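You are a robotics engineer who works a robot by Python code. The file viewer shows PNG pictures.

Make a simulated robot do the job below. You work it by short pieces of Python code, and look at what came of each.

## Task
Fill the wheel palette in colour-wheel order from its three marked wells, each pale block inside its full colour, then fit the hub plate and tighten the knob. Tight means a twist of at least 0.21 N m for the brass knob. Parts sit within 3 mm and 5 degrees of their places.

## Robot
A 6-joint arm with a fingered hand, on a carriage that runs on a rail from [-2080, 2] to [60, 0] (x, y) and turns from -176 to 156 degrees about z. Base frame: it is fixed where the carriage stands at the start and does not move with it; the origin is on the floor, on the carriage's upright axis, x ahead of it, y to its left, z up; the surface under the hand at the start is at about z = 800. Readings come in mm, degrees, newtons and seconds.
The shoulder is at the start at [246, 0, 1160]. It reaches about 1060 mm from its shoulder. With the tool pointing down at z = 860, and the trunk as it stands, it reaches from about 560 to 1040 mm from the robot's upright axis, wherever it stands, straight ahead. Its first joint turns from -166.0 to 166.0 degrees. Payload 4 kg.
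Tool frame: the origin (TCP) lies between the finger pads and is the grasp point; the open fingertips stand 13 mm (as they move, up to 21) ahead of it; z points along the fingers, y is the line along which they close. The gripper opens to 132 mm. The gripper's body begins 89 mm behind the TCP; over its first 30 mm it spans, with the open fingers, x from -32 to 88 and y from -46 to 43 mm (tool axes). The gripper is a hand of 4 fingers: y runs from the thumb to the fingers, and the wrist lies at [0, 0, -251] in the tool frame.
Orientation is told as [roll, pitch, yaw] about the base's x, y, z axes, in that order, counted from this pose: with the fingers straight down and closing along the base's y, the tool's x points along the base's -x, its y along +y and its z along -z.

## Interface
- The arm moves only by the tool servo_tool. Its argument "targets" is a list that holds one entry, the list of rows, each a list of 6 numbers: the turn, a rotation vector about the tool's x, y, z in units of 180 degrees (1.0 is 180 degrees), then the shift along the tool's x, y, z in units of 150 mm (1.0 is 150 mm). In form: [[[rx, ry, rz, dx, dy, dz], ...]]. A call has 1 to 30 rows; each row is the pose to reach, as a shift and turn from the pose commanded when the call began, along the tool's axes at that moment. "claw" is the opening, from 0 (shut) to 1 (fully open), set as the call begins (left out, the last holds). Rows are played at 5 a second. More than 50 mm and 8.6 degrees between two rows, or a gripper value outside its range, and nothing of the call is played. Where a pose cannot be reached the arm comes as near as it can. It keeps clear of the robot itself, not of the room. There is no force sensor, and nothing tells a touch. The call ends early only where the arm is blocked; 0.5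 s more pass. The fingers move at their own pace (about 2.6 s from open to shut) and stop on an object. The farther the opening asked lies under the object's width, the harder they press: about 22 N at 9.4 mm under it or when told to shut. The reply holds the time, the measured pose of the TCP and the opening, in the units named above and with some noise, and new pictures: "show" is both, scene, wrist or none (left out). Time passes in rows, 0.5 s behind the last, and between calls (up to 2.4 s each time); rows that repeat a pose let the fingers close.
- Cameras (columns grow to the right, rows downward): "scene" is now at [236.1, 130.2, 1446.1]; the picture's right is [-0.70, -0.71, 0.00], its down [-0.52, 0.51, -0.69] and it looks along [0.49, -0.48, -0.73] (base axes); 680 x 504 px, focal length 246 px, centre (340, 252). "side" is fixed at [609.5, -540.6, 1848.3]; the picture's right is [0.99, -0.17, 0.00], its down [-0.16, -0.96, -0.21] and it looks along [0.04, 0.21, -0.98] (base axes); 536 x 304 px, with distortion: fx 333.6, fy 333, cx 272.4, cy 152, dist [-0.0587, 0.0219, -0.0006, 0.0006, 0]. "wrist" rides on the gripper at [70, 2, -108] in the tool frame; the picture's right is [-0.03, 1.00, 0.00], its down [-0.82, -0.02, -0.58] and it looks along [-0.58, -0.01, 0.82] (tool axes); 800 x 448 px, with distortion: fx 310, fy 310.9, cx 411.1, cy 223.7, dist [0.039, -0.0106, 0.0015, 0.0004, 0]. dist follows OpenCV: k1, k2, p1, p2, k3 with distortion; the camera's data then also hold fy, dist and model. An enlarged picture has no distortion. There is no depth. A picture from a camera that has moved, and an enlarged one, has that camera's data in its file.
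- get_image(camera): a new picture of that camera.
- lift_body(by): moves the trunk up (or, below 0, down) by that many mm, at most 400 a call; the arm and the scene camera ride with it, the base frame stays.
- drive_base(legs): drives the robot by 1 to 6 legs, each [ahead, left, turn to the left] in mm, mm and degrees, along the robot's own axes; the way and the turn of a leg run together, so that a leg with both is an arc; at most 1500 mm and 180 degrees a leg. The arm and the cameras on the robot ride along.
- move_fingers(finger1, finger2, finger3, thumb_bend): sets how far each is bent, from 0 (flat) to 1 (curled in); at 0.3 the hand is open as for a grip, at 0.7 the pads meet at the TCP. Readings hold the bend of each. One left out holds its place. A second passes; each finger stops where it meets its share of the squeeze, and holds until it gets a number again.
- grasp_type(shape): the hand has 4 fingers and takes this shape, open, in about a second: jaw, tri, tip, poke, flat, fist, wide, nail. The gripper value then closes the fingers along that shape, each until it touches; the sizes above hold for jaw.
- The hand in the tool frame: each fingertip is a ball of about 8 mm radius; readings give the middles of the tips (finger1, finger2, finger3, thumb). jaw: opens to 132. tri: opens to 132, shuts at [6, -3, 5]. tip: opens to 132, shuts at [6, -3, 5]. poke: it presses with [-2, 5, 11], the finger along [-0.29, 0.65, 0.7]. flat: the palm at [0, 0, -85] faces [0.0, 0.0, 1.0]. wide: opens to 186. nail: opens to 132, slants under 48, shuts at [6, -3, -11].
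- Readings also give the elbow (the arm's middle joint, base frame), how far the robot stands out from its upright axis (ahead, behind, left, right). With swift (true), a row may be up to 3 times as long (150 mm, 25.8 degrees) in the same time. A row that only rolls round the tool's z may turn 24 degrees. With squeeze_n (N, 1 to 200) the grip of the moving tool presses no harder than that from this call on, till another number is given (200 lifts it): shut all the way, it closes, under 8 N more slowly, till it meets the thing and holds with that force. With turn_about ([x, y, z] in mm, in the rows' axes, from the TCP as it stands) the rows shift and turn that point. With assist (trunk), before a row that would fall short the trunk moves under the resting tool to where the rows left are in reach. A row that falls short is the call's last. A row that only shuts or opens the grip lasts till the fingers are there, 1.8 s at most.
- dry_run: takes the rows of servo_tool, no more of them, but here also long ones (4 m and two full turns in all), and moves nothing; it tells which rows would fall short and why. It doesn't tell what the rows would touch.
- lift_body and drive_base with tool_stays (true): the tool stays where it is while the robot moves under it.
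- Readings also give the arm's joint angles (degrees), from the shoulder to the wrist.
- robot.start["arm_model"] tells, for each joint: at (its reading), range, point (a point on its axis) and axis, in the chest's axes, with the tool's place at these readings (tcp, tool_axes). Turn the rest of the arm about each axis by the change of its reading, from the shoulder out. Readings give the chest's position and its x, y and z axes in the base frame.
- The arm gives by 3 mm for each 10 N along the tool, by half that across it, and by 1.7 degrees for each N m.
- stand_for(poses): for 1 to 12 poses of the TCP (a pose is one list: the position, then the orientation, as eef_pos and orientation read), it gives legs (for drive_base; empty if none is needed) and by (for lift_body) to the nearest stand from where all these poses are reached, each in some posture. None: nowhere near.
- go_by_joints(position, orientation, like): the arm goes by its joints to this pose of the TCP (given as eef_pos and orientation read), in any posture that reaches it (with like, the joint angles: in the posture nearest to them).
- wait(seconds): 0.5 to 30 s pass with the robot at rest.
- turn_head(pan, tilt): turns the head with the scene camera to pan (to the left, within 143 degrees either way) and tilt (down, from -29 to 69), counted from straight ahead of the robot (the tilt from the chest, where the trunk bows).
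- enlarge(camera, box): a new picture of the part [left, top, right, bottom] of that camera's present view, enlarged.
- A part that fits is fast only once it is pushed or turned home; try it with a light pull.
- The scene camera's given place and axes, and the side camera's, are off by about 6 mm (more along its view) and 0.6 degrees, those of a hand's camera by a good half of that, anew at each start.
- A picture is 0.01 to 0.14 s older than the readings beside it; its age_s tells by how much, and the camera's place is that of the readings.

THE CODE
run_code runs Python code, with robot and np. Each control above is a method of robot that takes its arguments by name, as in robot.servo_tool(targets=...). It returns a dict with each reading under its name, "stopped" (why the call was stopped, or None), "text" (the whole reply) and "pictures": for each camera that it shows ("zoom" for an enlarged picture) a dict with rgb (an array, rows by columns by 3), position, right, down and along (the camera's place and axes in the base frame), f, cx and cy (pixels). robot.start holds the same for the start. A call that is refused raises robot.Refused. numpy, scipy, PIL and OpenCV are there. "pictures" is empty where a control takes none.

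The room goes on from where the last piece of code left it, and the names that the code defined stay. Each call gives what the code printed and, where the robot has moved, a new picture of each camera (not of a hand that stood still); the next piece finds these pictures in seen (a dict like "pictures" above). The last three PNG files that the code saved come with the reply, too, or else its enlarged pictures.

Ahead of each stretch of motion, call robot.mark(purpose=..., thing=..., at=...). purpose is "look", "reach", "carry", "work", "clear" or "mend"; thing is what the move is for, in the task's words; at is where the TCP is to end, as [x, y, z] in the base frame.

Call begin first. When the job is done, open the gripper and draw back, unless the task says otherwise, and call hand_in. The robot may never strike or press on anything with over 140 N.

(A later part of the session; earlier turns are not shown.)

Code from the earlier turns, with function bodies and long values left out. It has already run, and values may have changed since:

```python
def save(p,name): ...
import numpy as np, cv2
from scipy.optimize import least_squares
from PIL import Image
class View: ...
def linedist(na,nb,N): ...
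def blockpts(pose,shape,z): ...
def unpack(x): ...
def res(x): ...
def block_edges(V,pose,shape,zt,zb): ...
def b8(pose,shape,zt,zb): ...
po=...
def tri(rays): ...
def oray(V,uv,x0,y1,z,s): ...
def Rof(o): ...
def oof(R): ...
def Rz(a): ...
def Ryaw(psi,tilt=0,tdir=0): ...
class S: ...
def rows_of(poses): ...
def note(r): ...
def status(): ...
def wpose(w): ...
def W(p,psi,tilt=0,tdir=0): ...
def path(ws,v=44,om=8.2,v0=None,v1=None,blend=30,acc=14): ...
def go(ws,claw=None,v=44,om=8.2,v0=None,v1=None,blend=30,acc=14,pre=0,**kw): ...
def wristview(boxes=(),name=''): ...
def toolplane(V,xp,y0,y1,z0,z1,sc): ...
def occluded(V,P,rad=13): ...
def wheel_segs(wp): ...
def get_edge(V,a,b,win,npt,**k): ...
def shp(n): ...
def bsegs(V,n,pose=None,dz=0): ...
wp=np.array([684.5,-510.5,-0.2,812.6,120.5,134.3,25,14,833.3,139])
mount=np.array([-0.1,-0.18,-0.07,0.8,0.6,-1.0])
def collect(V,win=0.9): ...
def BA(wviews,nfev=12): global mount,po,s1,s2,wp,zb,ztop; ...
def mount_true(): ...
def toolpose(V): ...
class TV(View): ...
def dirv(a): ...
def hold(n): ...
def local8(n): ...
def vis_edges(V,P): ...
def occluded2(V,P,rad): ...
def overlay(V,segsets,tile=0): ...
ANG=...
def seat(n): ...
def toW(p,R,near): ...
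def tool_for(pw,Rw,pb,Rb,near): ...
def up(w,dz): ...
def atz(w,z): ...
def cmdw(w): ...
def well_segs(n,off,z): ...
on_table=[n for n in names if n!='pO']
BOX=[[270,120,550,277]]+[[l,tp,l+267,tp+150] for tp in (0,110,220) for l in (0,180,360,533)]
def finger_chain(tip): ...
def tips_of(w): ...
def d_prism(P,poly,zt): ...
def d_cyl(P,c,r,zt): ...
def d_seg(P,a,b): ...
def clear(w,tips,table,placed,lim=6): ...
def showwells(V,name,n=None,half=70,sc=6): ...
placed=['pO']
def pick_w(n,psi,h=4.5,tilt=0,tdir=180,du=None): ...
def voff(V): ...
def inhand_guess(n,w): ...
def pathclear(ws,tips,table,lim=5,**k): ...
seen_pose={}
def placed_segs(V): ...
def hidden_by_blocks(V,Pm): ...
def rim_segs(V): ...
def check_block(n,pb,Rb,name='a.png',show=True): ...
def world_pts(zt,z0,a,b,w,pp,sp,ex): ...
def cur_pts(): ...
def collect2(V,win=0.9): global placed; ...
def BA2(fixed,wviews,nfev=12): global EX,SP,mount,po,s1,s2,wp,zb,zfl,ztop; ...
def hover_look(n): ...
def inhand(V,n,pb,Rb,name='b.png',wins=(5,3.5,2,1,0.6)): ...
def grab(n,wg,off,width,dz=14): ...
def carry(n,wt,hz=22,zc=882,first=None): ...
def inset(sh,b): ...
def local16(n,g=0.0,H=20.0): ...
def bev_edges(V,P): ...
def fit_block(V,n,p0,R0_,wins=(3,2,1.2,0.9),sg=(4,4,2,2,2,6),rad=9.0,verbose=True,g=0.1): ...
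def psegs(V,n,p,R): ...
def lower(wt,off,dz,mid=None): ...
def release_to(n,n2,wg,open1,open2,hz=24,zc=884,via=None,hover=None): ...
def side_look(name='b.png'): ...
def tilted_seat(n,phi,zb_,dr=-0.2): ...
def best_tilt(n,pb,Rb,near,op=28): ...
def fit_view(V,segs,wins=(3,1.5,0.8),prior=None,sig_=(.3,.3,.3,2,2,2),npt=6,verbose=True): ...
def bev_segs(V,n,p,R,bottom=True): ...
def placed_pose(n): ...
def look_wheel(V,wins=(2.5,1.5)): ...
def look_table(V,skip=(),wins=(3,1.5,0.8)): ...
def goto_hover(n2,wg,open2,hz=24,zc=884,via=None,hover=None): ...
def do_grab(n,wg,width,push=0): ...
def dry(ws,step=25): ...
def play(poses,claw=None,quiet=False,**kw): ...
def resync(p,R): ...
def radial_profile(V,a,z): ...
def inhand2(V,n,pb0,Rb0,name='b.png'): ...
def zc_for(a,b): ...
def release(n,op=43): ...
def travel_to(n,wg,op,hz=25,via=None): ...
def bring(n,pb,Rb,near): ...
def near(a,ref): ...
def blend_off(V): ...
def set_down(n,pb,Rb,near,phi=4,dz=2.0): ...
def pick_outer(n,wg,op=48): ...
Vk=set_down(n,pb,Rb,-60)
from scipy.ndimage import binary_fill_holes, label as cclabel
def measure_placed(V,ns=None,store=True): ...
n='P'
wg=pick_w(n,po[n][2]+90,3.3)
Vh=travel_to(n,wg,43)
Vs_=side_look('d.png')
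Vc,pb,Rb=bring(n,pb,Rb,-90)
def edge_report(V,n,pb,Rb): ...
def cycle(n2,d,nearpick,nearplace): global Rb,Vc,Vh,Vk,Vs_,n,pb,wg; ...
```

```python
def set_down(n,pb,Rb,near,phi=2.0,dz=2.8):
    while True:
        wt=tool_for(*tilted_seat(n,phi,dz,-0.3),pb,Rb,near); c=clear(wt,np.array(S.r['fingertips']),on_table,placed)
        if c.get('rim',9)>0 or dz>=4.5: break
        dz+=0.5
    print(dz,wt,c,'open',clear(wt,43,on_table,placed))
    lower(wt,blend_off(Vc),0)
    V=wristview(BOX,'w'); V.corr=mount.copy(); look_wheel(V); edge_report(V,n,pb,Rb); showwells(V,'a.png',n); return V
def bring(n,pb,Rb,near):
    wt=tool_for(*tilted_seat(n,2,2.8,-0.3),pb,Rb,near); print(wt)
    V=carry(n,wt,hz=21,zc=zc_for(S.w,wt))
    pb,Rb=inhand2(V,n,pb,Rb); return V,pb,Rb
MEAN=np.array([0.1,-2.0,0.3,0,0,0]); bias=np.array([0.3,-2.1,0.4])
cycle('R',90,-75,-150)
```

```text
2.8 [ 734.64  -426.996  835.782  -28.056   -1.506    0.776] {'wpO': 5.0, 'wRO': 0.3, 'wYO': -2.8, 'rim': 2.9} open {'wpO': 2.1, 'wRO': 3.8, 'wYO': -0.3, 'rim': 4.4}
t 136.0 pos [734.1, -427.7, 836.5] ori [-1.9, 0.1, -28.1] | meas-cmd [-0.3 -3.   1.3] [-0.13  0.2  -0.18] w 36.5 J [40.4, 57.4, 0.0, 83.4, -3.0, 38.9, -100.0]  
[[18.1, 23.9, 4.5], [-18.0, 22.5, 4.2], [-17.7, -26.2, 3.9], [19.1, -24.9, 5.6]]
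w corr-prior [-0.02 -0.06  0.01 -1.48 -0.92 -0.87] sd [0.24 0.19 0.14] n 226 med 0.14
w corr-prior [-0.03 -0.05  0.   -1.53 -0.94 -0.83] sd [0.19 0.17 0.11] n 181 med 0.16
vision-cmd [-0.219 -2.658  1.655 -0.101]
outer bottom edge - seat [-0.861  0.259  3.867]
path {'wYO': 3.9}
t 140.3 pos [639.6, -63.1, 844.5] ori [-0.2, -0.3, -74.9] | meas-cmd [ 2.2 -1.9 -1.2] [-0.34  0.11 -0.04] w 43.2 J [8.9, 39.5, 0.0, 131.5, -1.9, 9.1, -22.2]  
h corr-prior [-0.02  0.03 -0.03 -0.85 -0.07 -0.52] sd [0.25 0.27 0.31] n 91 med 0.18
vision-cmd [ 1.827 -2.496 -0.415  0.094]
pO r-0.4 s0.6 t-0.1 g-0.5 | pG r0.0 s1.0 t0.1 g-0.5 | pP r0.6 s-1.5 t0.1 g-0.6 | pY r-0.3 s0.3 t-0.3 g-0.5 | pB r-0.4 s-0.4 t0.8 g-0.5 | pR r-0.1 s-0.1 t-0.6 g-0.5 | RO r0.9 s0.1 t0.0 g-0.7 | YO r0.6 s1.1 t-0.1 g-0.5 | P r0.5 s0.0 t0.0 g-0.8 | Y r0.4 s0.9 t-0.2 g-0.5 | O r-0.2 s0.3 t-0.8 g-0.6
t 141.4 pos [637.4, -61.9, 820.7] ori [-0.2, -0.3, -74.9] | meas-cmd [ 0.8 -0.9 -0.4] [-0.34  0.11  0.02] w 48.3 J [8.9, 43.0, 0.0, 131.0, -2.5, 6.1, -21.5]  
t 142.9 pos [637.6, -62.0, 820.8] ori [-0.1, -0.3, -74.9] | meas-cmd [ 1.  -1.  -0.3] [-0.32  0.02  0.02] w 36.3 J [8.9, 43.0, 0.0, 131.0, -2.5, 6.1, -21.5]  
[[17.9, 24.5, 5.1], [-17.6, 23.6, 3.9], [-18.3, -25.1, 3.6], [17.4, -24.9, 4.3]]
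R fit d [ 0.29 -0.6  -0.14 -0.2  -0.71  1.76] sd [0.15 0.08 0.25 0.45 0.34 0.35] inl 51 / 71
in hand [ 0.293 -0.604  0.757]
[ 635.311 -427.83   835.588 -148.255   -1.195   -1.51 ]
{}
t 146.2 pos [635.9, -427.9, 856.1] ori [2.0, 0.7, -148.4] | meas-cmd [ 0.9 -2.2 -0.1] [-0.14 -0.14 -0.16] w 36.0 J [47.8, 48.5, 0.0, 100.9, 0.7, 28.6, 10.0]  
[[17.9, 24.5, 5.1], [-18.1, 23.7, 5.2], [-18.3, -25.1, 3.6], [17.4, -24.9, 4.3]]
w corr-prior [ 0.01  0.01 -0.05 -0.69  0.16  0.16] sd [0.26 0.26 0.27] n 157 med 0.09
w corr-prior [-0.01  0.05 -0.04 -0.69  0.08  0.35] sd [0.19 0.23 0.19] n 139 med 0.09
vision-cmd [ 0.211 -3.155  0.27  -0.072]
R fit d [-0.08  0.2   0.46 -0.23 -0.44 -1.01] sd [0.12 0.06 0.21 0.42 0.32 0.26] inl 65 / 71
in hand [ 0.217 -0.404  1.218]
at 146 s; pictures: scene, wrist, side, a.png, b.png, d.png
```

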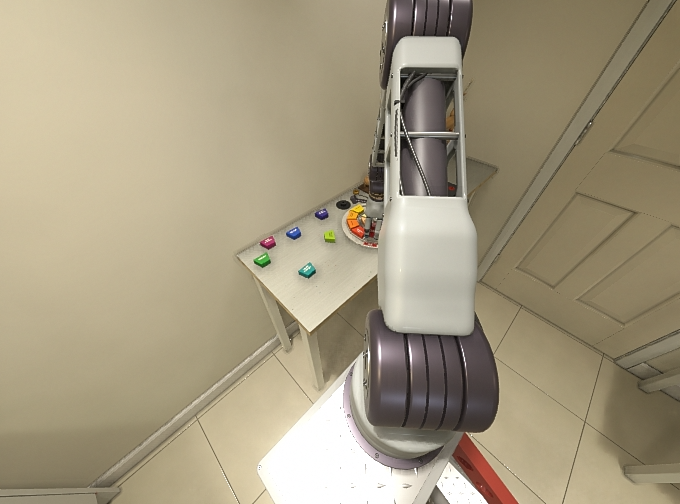

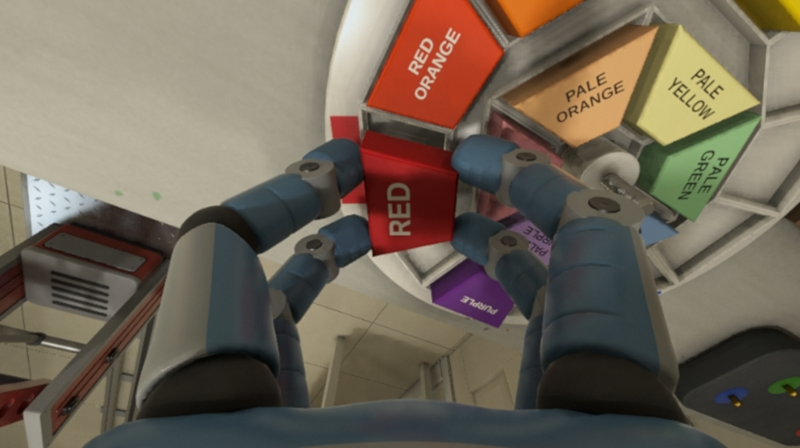

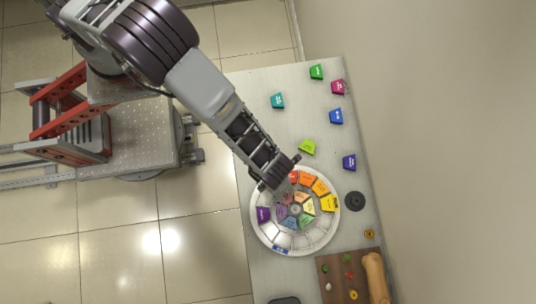

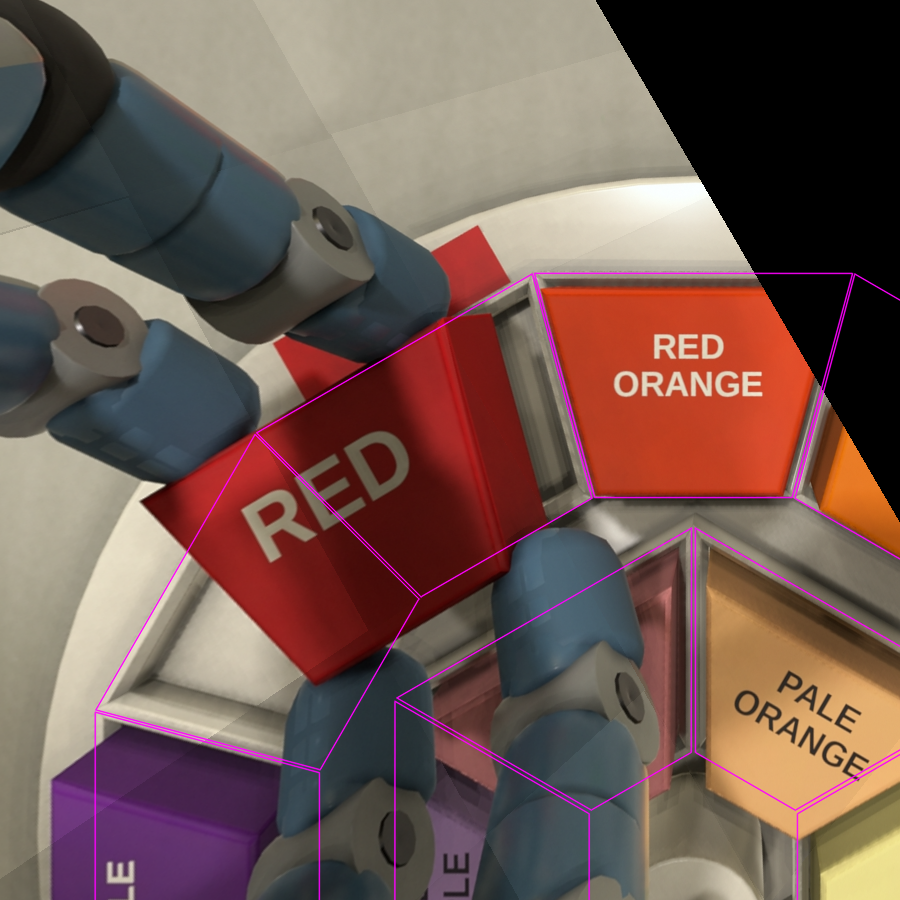

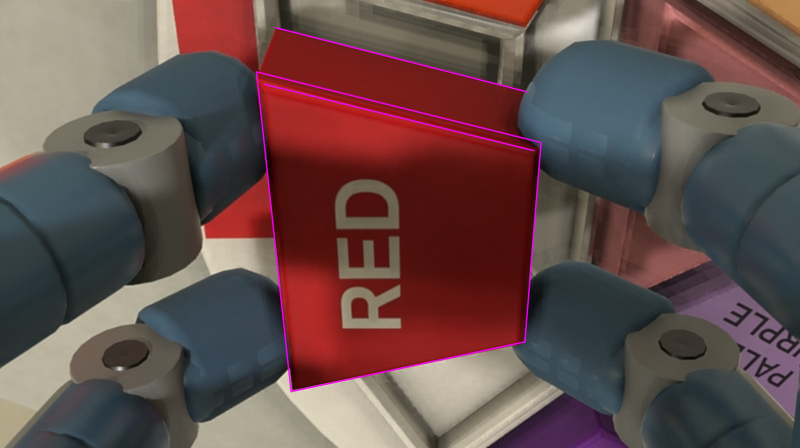

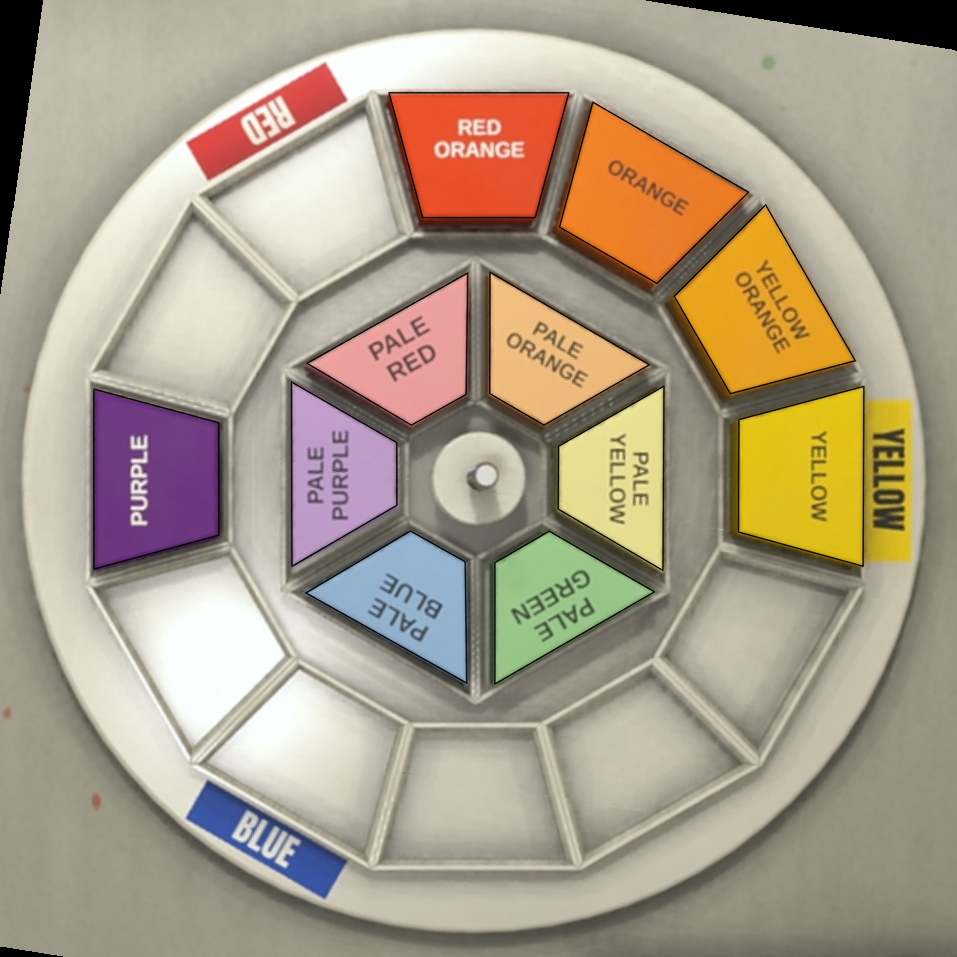

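```python
pbx,Rbx=np.array([0,0,1.]),Ryaw(0).T@Rz(90)
ws=[atz(S.w,888)]
for m,nr in (('G',-150),('YG',-120),('BG',-180),('B',-210),('BP',-240)):
    w=tool_for(*tilted_seat(m,2,2.8,0),pbx,Rbx,nr); ws+=[atz(w,888),w,atz(w,888)]
rows=[wpose(w) for w in ws]; r=robot.dry_run(targets=[rows_of(rows)]); print(r['text'])
assert 'every row is in reach' in r['text']
cycle('G',-90,-91,-150)
```

```text
every row is in reach
fingertips at the last pose, as now bent (base frame): [[588.0, -590.0, 883.0], [570.0, -558.0, 883.0], [613.0, -534.0, 885.0], [631.0, -565.0, 884.0]]
2.8 [ 635.245 -427.62   836.04  -149.252   -0.771   -1.766] {'wpR': 4.3, 'wRO': -0.8, 'rim': 3.0} open {'wpR': -0.1, 'wRO': 2.5, 'rim': 5.7}
t 147.1 pos [635.4, -426.1, 838.2] ori [1.8, 1.1, -149.3] | meas-cmd [ 0.3 -1.2  2.4] [-0.21 -0.1  -0.11] w 36.0 J [47.9, 50.5, 0.0, 100.6, 1.8, 26.8, 9.8]  
[[17.9, 24.5, 5.1], [-18.1, 23.7, 5.2], [-18.3, -25.1, 3.6], [17.4, -24.9, 4.3]]
w corr-prior [ 0.02  0.04 -0.02  0.12 -0.27 -0.7 ] sd [0.28 0.24 0.29] n 145 med 0.09
w corr-prior [ 0.02  0.04 -0.02  0.3  -0.3  -0.53] sd [0.19 0.21 0.19] n 126 med 0.09
vision-cmd [ 0.385 -2.647  1.362  0.071]
outer bottom edge - seat [-0.508 -0.18   3.765]
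path {}
t 151.9 pos [833.4, -74.8, 845.5] ori [0.1, -0.3, -91.5] | meas-cmd [ 1.5 -3.1 -0.2] [-0.3  -0.09 -0.33] w 43.7 J [7.1, 51.4, 0.0, 96.2, -0.6, 32.3, -5.1]  
h corr-prior [-0.02 -0.02  0.05  0.39 -0.29  0.4 ] sd [0.27 0.28 0.39] n 58 med 0.21
vision-cmd [ 1.422 -3.344  0.585 -0.33 ]
pO r-0.4 s0.6 t-0.1 g-0.5 | pG r0.1 s1.0 t0.1 g-0.5 | pP r0.6 s-1.4 t0.1 g-0.6 | pY r-0.3 s0.3 t-0.3 g-0.5 | pB r-0.4 s-0.4 t0.7 g-0.5 | pR r-0.1 s-0.1 t-0.6 g-0.5 | RO r1.0 s0.0 t0.1 g-0.7 | YO r0.6 s1.2 t-0.1 g-0.5 | P r0.6 s0.1 t0.0 g-0.9 | Y r0.4 s0.9 t-0.2 g-0.5 | O r-0.1 s0.3 t-0.8 g-0.6 | R r0.5 s0.4 t-0.3 g-0.8
t 153.0 pos [831.1, -72.5, 821.8] ori [0.1, -0.2, -91.0] | meas-cmd [-0.3 -1.5  1. ] [-0.2  -0.1  -0.03] w 49.3 J [7.0, 53.9, 0.0, 95.8, -0.6, 30.2, -5.5]  
t 154.5 pos [831.1, -72.5, 821.5] ori [0.1, -0.2, -91.0] | meas-cmd [-0.3 -1.5  0.7] [-0.2  -0.1  -0.03] w 36.7 J [7.0, 53.9, 0.0, 95.8, -0.6, 30.1, -5.5]  
[[18.5, 24.5, 5.5], [-18.0, 24.3, 5.5], [-17.8, -25.3, 5.0], [18.1, -24.6, 3.4]]
G fit d [ 1.62 -1.22 -0.1   0.17 -0.57  1.39] sd [0.13 0.09 0.23 0.43 0.32 0.25] inl 56 / 72
in hand [ 1.617 -1.223  0.804]
[ 732.062 -598.195  835.563 -148.649    1.875    0.427]
{}
t 158.5 pos [730.9, -596.8, 857.8] ori [-1.8, 0.7, -148.5] | meas-cmd [-0.9 -0.7  1.6] [ 0.03 -0.09  0.16] w 36.4 J [51.2, 74.7, 0.0, 40.5, 1.0, 66.5, 6.9]  
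[[18.5, 24.5, 5.5], [-18.2, 22.9, 4.3], [-17.9, -25.8, 4.2], [19.1, -25.2, 4.8]]
w corr-prior [-0.03  0.06 -0.04  1.22  0.33 -0.83] sd [0.3  0.28 0.3 ] n 170 med 0.13
w corr-prior [-0.03 -0.01 -0.1   1.62  0.26 -0.94] sd [0.21 0.25 0.18] n 169 med 0.13
vision-cmd [-1.049 -2.454  1.55   0.152]
G fit d [-0.08  0.29  0.25  0.16 -0.41  0.26] sd [0.13 0.06 0.21 0.43 0.37 0.26] inl 54 / 72
in hand [ 1.535 -0.929  1.058]
at 159 s; pictures: scene, wrist, side, a.png, b.png, d.png
```

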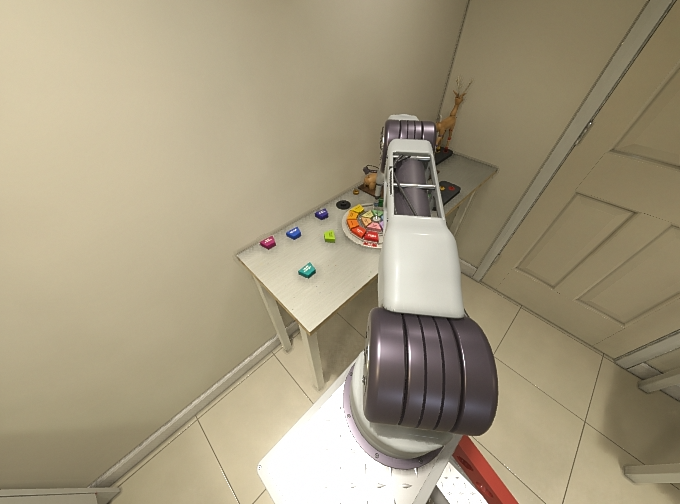

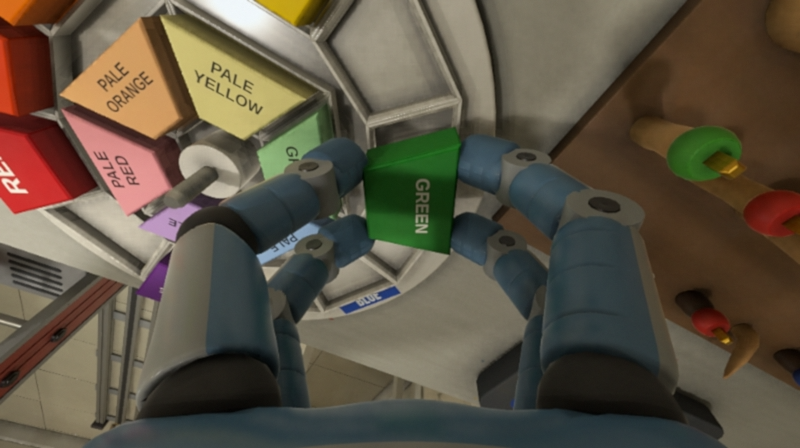

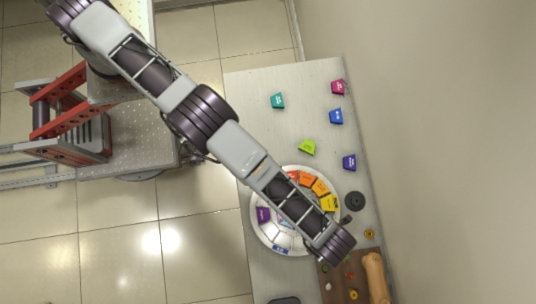

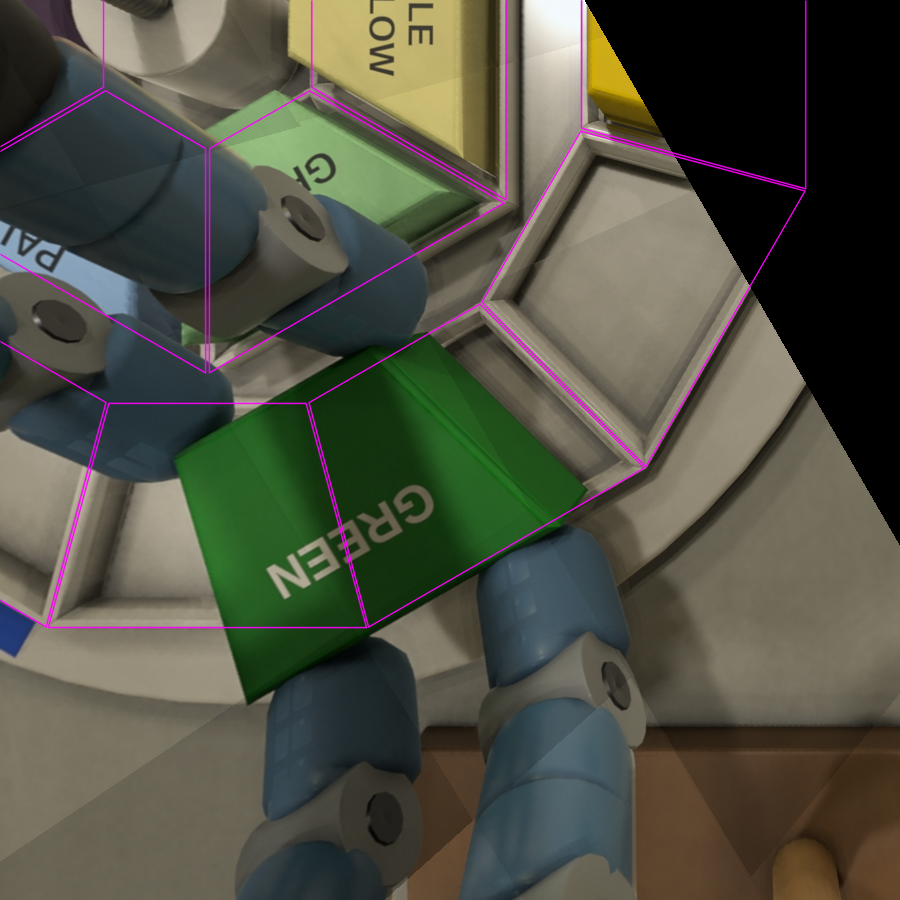

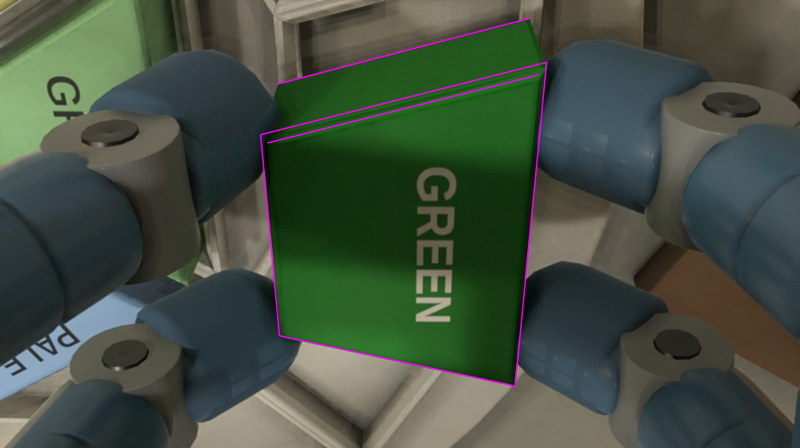

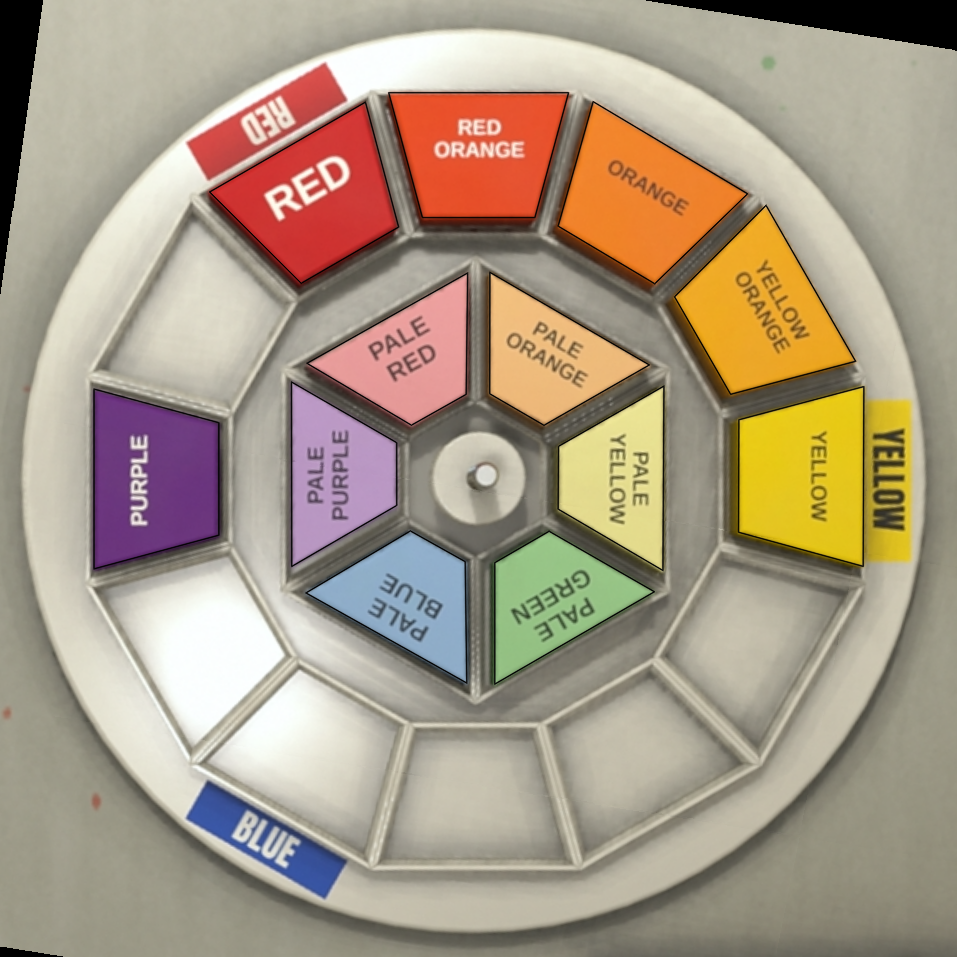

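```python
cycle('YG',-90,-215,-120)
```

```text
2.8 [ 731.98  -597.914  835.82  -148.393    1.951   -0.01 ] {'wpG': 5.3, 'rim': 2.5} open {'wpG': 1.9, 'rim': 4.3}
t 159.8 pos [733.2, -597.9, 836.2] ori [-1.7, 1.1, -148.6] | meas-cmd [ 0.6 -2.3  1. ] [ 0.07 -0.04 -0.1 ] w 36.4 J [51.2, 76.7, 0.0, 39.6, 1.4, 65.2, 6.7]  
[[18.5, 24.5, 5.5], [-18.2, 22.9, 4.3], [-17.9, -25.8, 4.2], [19.1, -25.2, 4.8]]
w corr-prior [ 0.02  0.07  0.    0.89 -0.02 -0.08] sd [0.32 0.26 0.3 ] n 154 med 0.16
w corr-prior [ 0.06  0.08  0.02  1.11  0.1  -0.31] sd [0.2  0.23 0.18] n 161 med 0.14
vision-cmd [-0.253 -2.555  1.056  0.063]
outer bottom edge - seat [0.131 0.176 3.208]
path {'wG': 4.9}
t 164.4 pos [761.1, -323.3, 846.5] ori [0.0, 0.1, 144.9] | meas-cmd [ 2.2 -3.   0.8] [-0.06 -0.08  0.02] w 44.2 J [32.0, 52.6, 0.0, 93.0, -0.2, 34.3, 93.3]  
h corr-prior [-0.03 -0.01  0.01 -0.4  -0.44  0.62] sd [0.25 0.24 0.24] n 76 med 0.12
vision-cmd [ 0.264 -2.563 -0.002  0.109]
pO r-0.5 s0.4 t-0.1 g-0.6 | pG r-0.0 s1.0 t0.0 g-0.5 | pP r0.7 s-0.9 t-0.3 g-0.7 | pY r-0.1 s-0.2 t-0.1 g-0.6 | pB r-0.4 s-0.4 t0.8 g-0.5 | pR r-0.1 s0.1 t-0.8 g-0.5 | RO r0.8 s0.1 t0.1 g-0.7 | YO r0.5 s0.9 t-0.1 g-0.4 | P r0.5 s0.7 t-0.2 g-0.8 | Y r0.4 s0.5 t0.0 g-0.6 | O r-0.5 s0.2 t-0.7 g-0.6 | R r0.3 s0.7 t-0.2 g-0.6 | G r-0.3 s0.2 t-0.6 g-0.5
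t 165.6 pos [759.4, -322.0, 821.6] ori [0.0, 0.1, 144.9] | meas-cmd [ 0.4 -1.9  0.7] [-0.06 -0.08  0.09] w 49.0 J [32.0, 55.2, 0.0, 92.4, -0.2, 32.3, 93.3]  
t 167.1 pos [759.3, -322.0, 821.6] ori [0.0, 0.1, 144.9] | meas-cmd [ 0.3 -1.9  0.7] [-0.06 -0.08  0.09] w 36.5 J [32.0, 55.2, 0.0, 92.4, -0.2, 32.3, 93.3]  
[[17.3, 23.0, 4.3], [-18.8, 24.8, 5.9], [-17.0, -23.3, 4.6], [18.6, -25.7, 4.4]]
YG fit d [-0.43 -1.    0.23  0.02 -0.36 -2.57] sd [0.14 0.07 0.23 0.43 0.38 0.29] inl 50 / 71
in hand [-0.427 -0.997  1.135]
[ 769.643 -560.774  835.918 -122.598    1.296    1.524]
{}
t 171.0 pos [769.0, -561.7, 859.4] ori [-1.9, 0.0, -123.0] | meas-cmd [-0.3 -3.   2.9] [-0.27  0.08 -0.4 ] w 37.3 J [46.8, 74.2, 0.0, 41.4, -0.5, 66.1, -13.7]  
[[17.3, 23.0, 4.3], [-18.8, 24.8, 5.9], [-18.8, -23.7, 4.0], [19.2, -25.0, 4.3]]
w corr-prior [ 0.02  0.02  0.01  0.39 -0.85  0.71] sd [0.23 0.25 0.26] n 204 med 0.2
w corr-prior [ 0.03  0.01  0.01  0.48 -0.81  0.58] sd [0.2  0.22 0.18] n 180 med 0.17
vision-cmd [-0.454 -4.095  1.816 -0.326]
YG fit d [-0.08  0.32 -0.15  0.14  0.13 -0.74] sd [0.13 0.06 0.23 0.42 0.36 0.27] inl 54 / 72
in hand [-0.505 -0.673  0.983]
at 171 s; pictures: scene, wrist, side, a.png, b.png, d.png
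```

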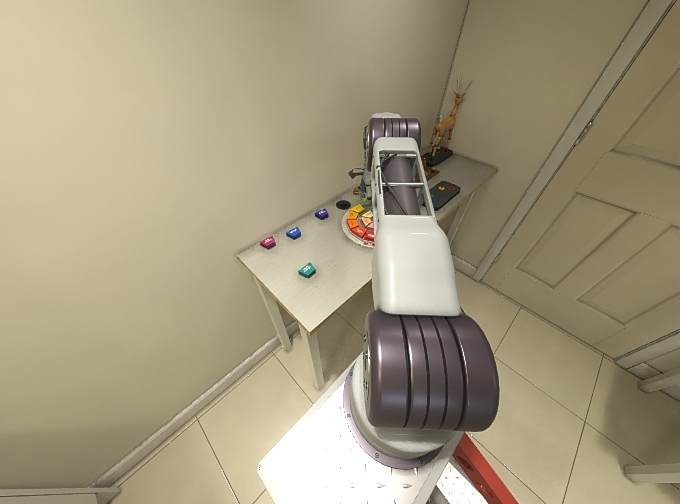

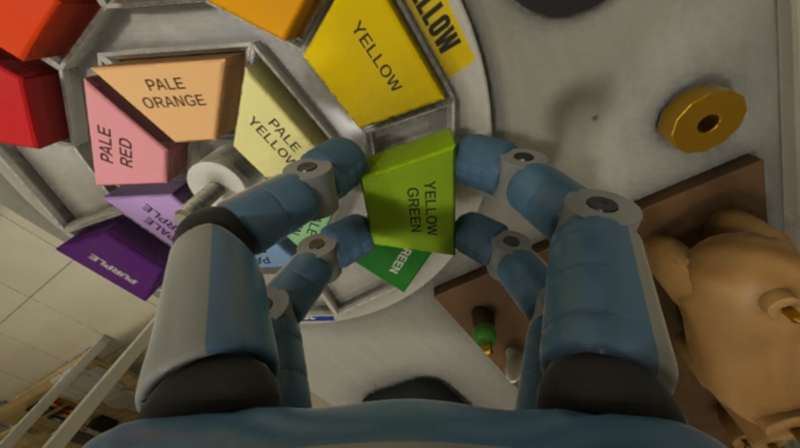

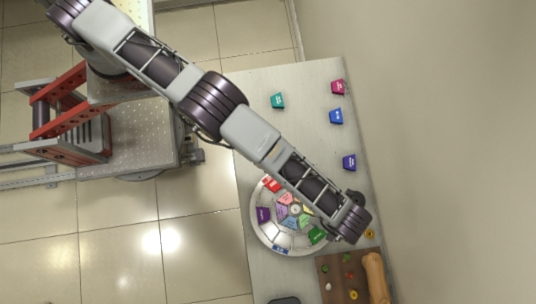

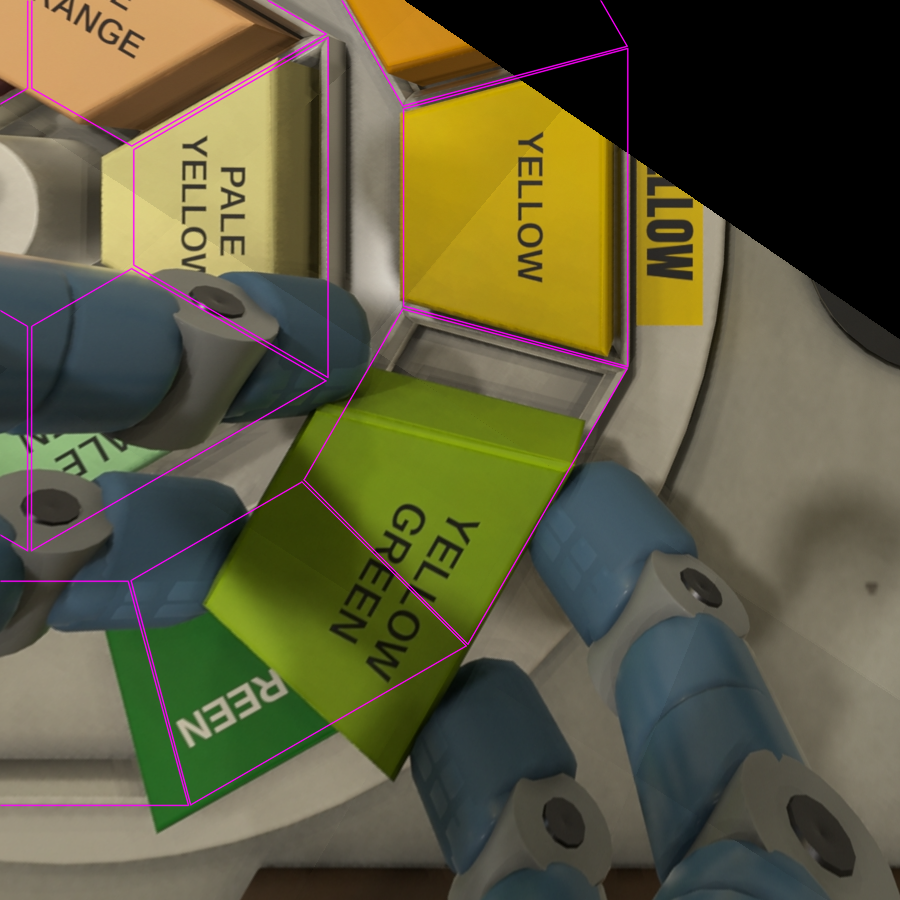

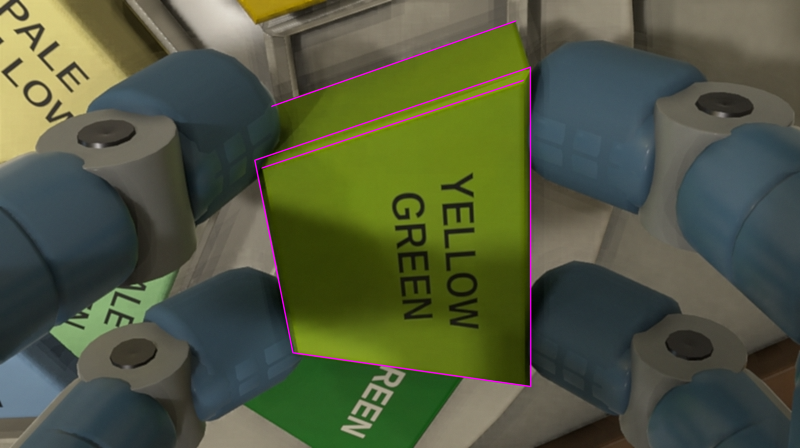

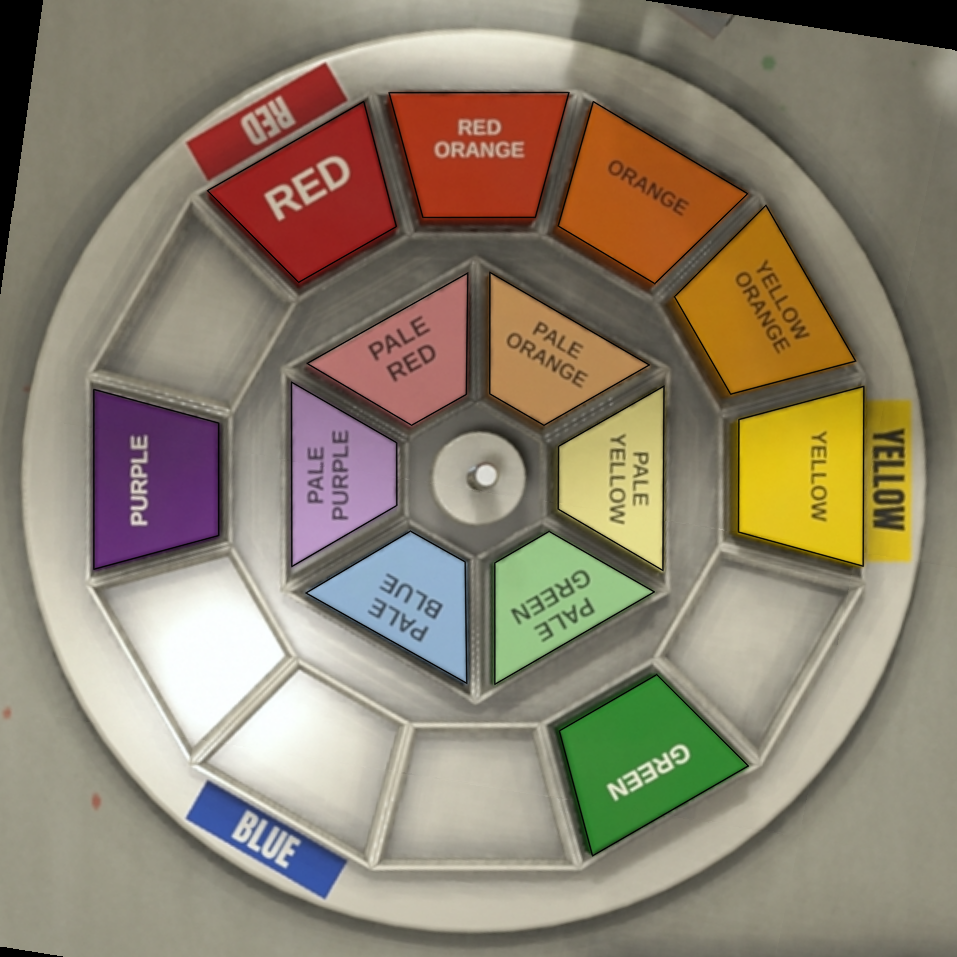

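```python
zk=robot.enlarge(camera='wrist',box=[635,80,769,155])['pictures']['zoom']; Vknob1=View([zk],'knob1')
Vknob1.R0=Vc.R0; Vknob1.p0=Vc.p0; Vknob1.corr=Vc.corr.copy(); print(zk['position'],Vc.p0)
cycle('BG',-90,-86,-180)
save(zk,'c.png')
```

```text
[ 810.8 -506.5  967.5] [ 810.8 -506.5  967.5]
2.8 [ 769.409 -560.538  835.778 -123.338    1.112    1.476] {'wpG': 4.0, 'wY': -4.1, 'wG': 0.1, 'rim': 1.3} open {'wpG': -1.0, 'wpY': 4.2, 'wY': -0.2, 'wG': 4.2, 'rim': 4.8}
t 172.4 pos [768.8, -559.5, 836.1] ori [-2.0, 0.0, -123.1] | meas-cmd [-0.8 -2.2  1.1] [-0.02  0.2   0.04] w 37.6 J [46.7, 75.9, 0.0, 41.2, -0.5, 64.8, -13.4]  
[[17.3, 23.0, 4.3], [-18.8, 24.8, 5.9], [-18.8, -23.7, 4.0], [19.2, -25.0, 4.3]]
w corr-prior [ 0.04  0.01 -0.06  0.87  0.19  0.07] sd [0.22 0.23 0.25] n 196 med 0.2
w corr-prior [ 0.05  0.   -0.08  0.93  0.19  0.03] sd [0.19 0.21 0.19] n 158 med 0.16
vision-cmd [-1.143 -3.287  1.865  0.201]
outer bottom edge - seat [-1.074 -0.415  3.919]
path {'wpG': 4.1, 'wY': 4.2}
t 176.7 pos [684.6, -157.3, 847.7] ori [0.3, -0.1, -86.5] | meas-cmd [-0.7 -3.9  2. ] [-0.08 -0.31 -0.13] w 44.3 J [19.5, 42.4, 0.0, 120.3, 0.1, 17.0, -23.1]  
h corr-prior [-0.02  0.01  0.05  0.51 -0.12 -0.27] sd [0.27 0.28 0.33] n 51 med 0.13
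vision-cmd [ 0.273 -3.111  1.65  -0.109]
pO r-0.4 s0.6 t-0.1 g-0.5 | pG r-0.0 s1.0 t0.0 g-0.6 | pP r0.6 s-1.4 t0.1 g-0.6 | pY r-0.3 s0.3 t-0.4 g-0.5 | pB r-0.4 s-0.4 t0.8 g-0.5 | pR r-0.1 s-0.1 t-0.6 g-0.5 | RO r1.0 s0.0 t0.1 g-0.7 | YO r0.6 s1.2 t-0.1 g-0.5 | P r0.6 s0.1 t0.1 g-0.9 | Y r0.4 s1.1 t-0.2 g-0.5 | O r-0.1 s0.3 t-0.8 g-0.6 | R r0.4 s0.3 t-0.2 g-0.9 | G r-0.3 s0.1 t-0.6 g-0.6 | YG r-0.5 s0.2 t0.1 g-0.5
t 177.9 pos [687.7, -155.5, 820.8] ori [0.3, -0.1, -86.5] | meas-cmd [ 2.3 -2.7  0.4] [-0.08 -0.31 -0.19] w 49.4 J [19.4, 45.9, 0.0, 119.3, 0.2, 14.5, -23.0]  
t 179.2 pos [687.5, -155.5, 820.7] ori [0.3, -0.1, -86.6] | meas-cmd [ 2.1 -2.7  0.3] [-0.08 -0.31 -0.29] w 37.1 J [19.4, 45.9, 0.0, 119.4, 0.2, 14.4, -23.0]  
[[17.6, 24.9, 4.1], [-17.5, 23.3, 5.1], [-17.8, -25.3, 5.5], [19.2, -25.3, 4.8]]
BG fit d [ 0.94 -1.01  0.15  0.21 -0.42  1.71] sd [0.14 0.08 0.25 0.44 0.38 0.29] inl 41 / 76
in hand [ 0.938 -1.005  1.049]
[ 683.075 -610.405  835.825 -178.317    1.799   -0.427]
{}
t 182.9 pos [683.1, -609.1, 858.2] ori [-2.0, 0.5, -178.6] | meas-cmd [ 0.3 -0.8  1.8] [ 0.21 -0.01 -0.27] w 36.2 J [54.9, 70.0, 0.0, 50.8, 1.7, 60.6, 32.8]  
[[18.4, 24.6, 4.7], [-17.5, 23.3, 5.1], [-18.0, -25.3, 3.4], [19.2, -25.3, 4.8]]
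w corr-prior [-0.02 -0.02  0.01 -0.53  0.38 -0.82] sd [0.24 0.27 0.3 ] n 206 med 0.11
w corr-prior [ 0.01  0.01  0.02 -0.51  0.51 -0.96] sd [0.2  0.24 0.18] n 170 med 0.11
vision-cmd [-0.98  -2.088  1.663 -0.199]
BG fit d [ 0.01  0.45  0.11  0.22  0.36 -0.22] sd [0.13 0.07 0.23 0.45 0.32 0.31] inl 61 / 68
in hand [ 0.948 -0.56   1.154]
at 183 s; pictures: scene, wrist, side, b.png, d.png, c.png
```

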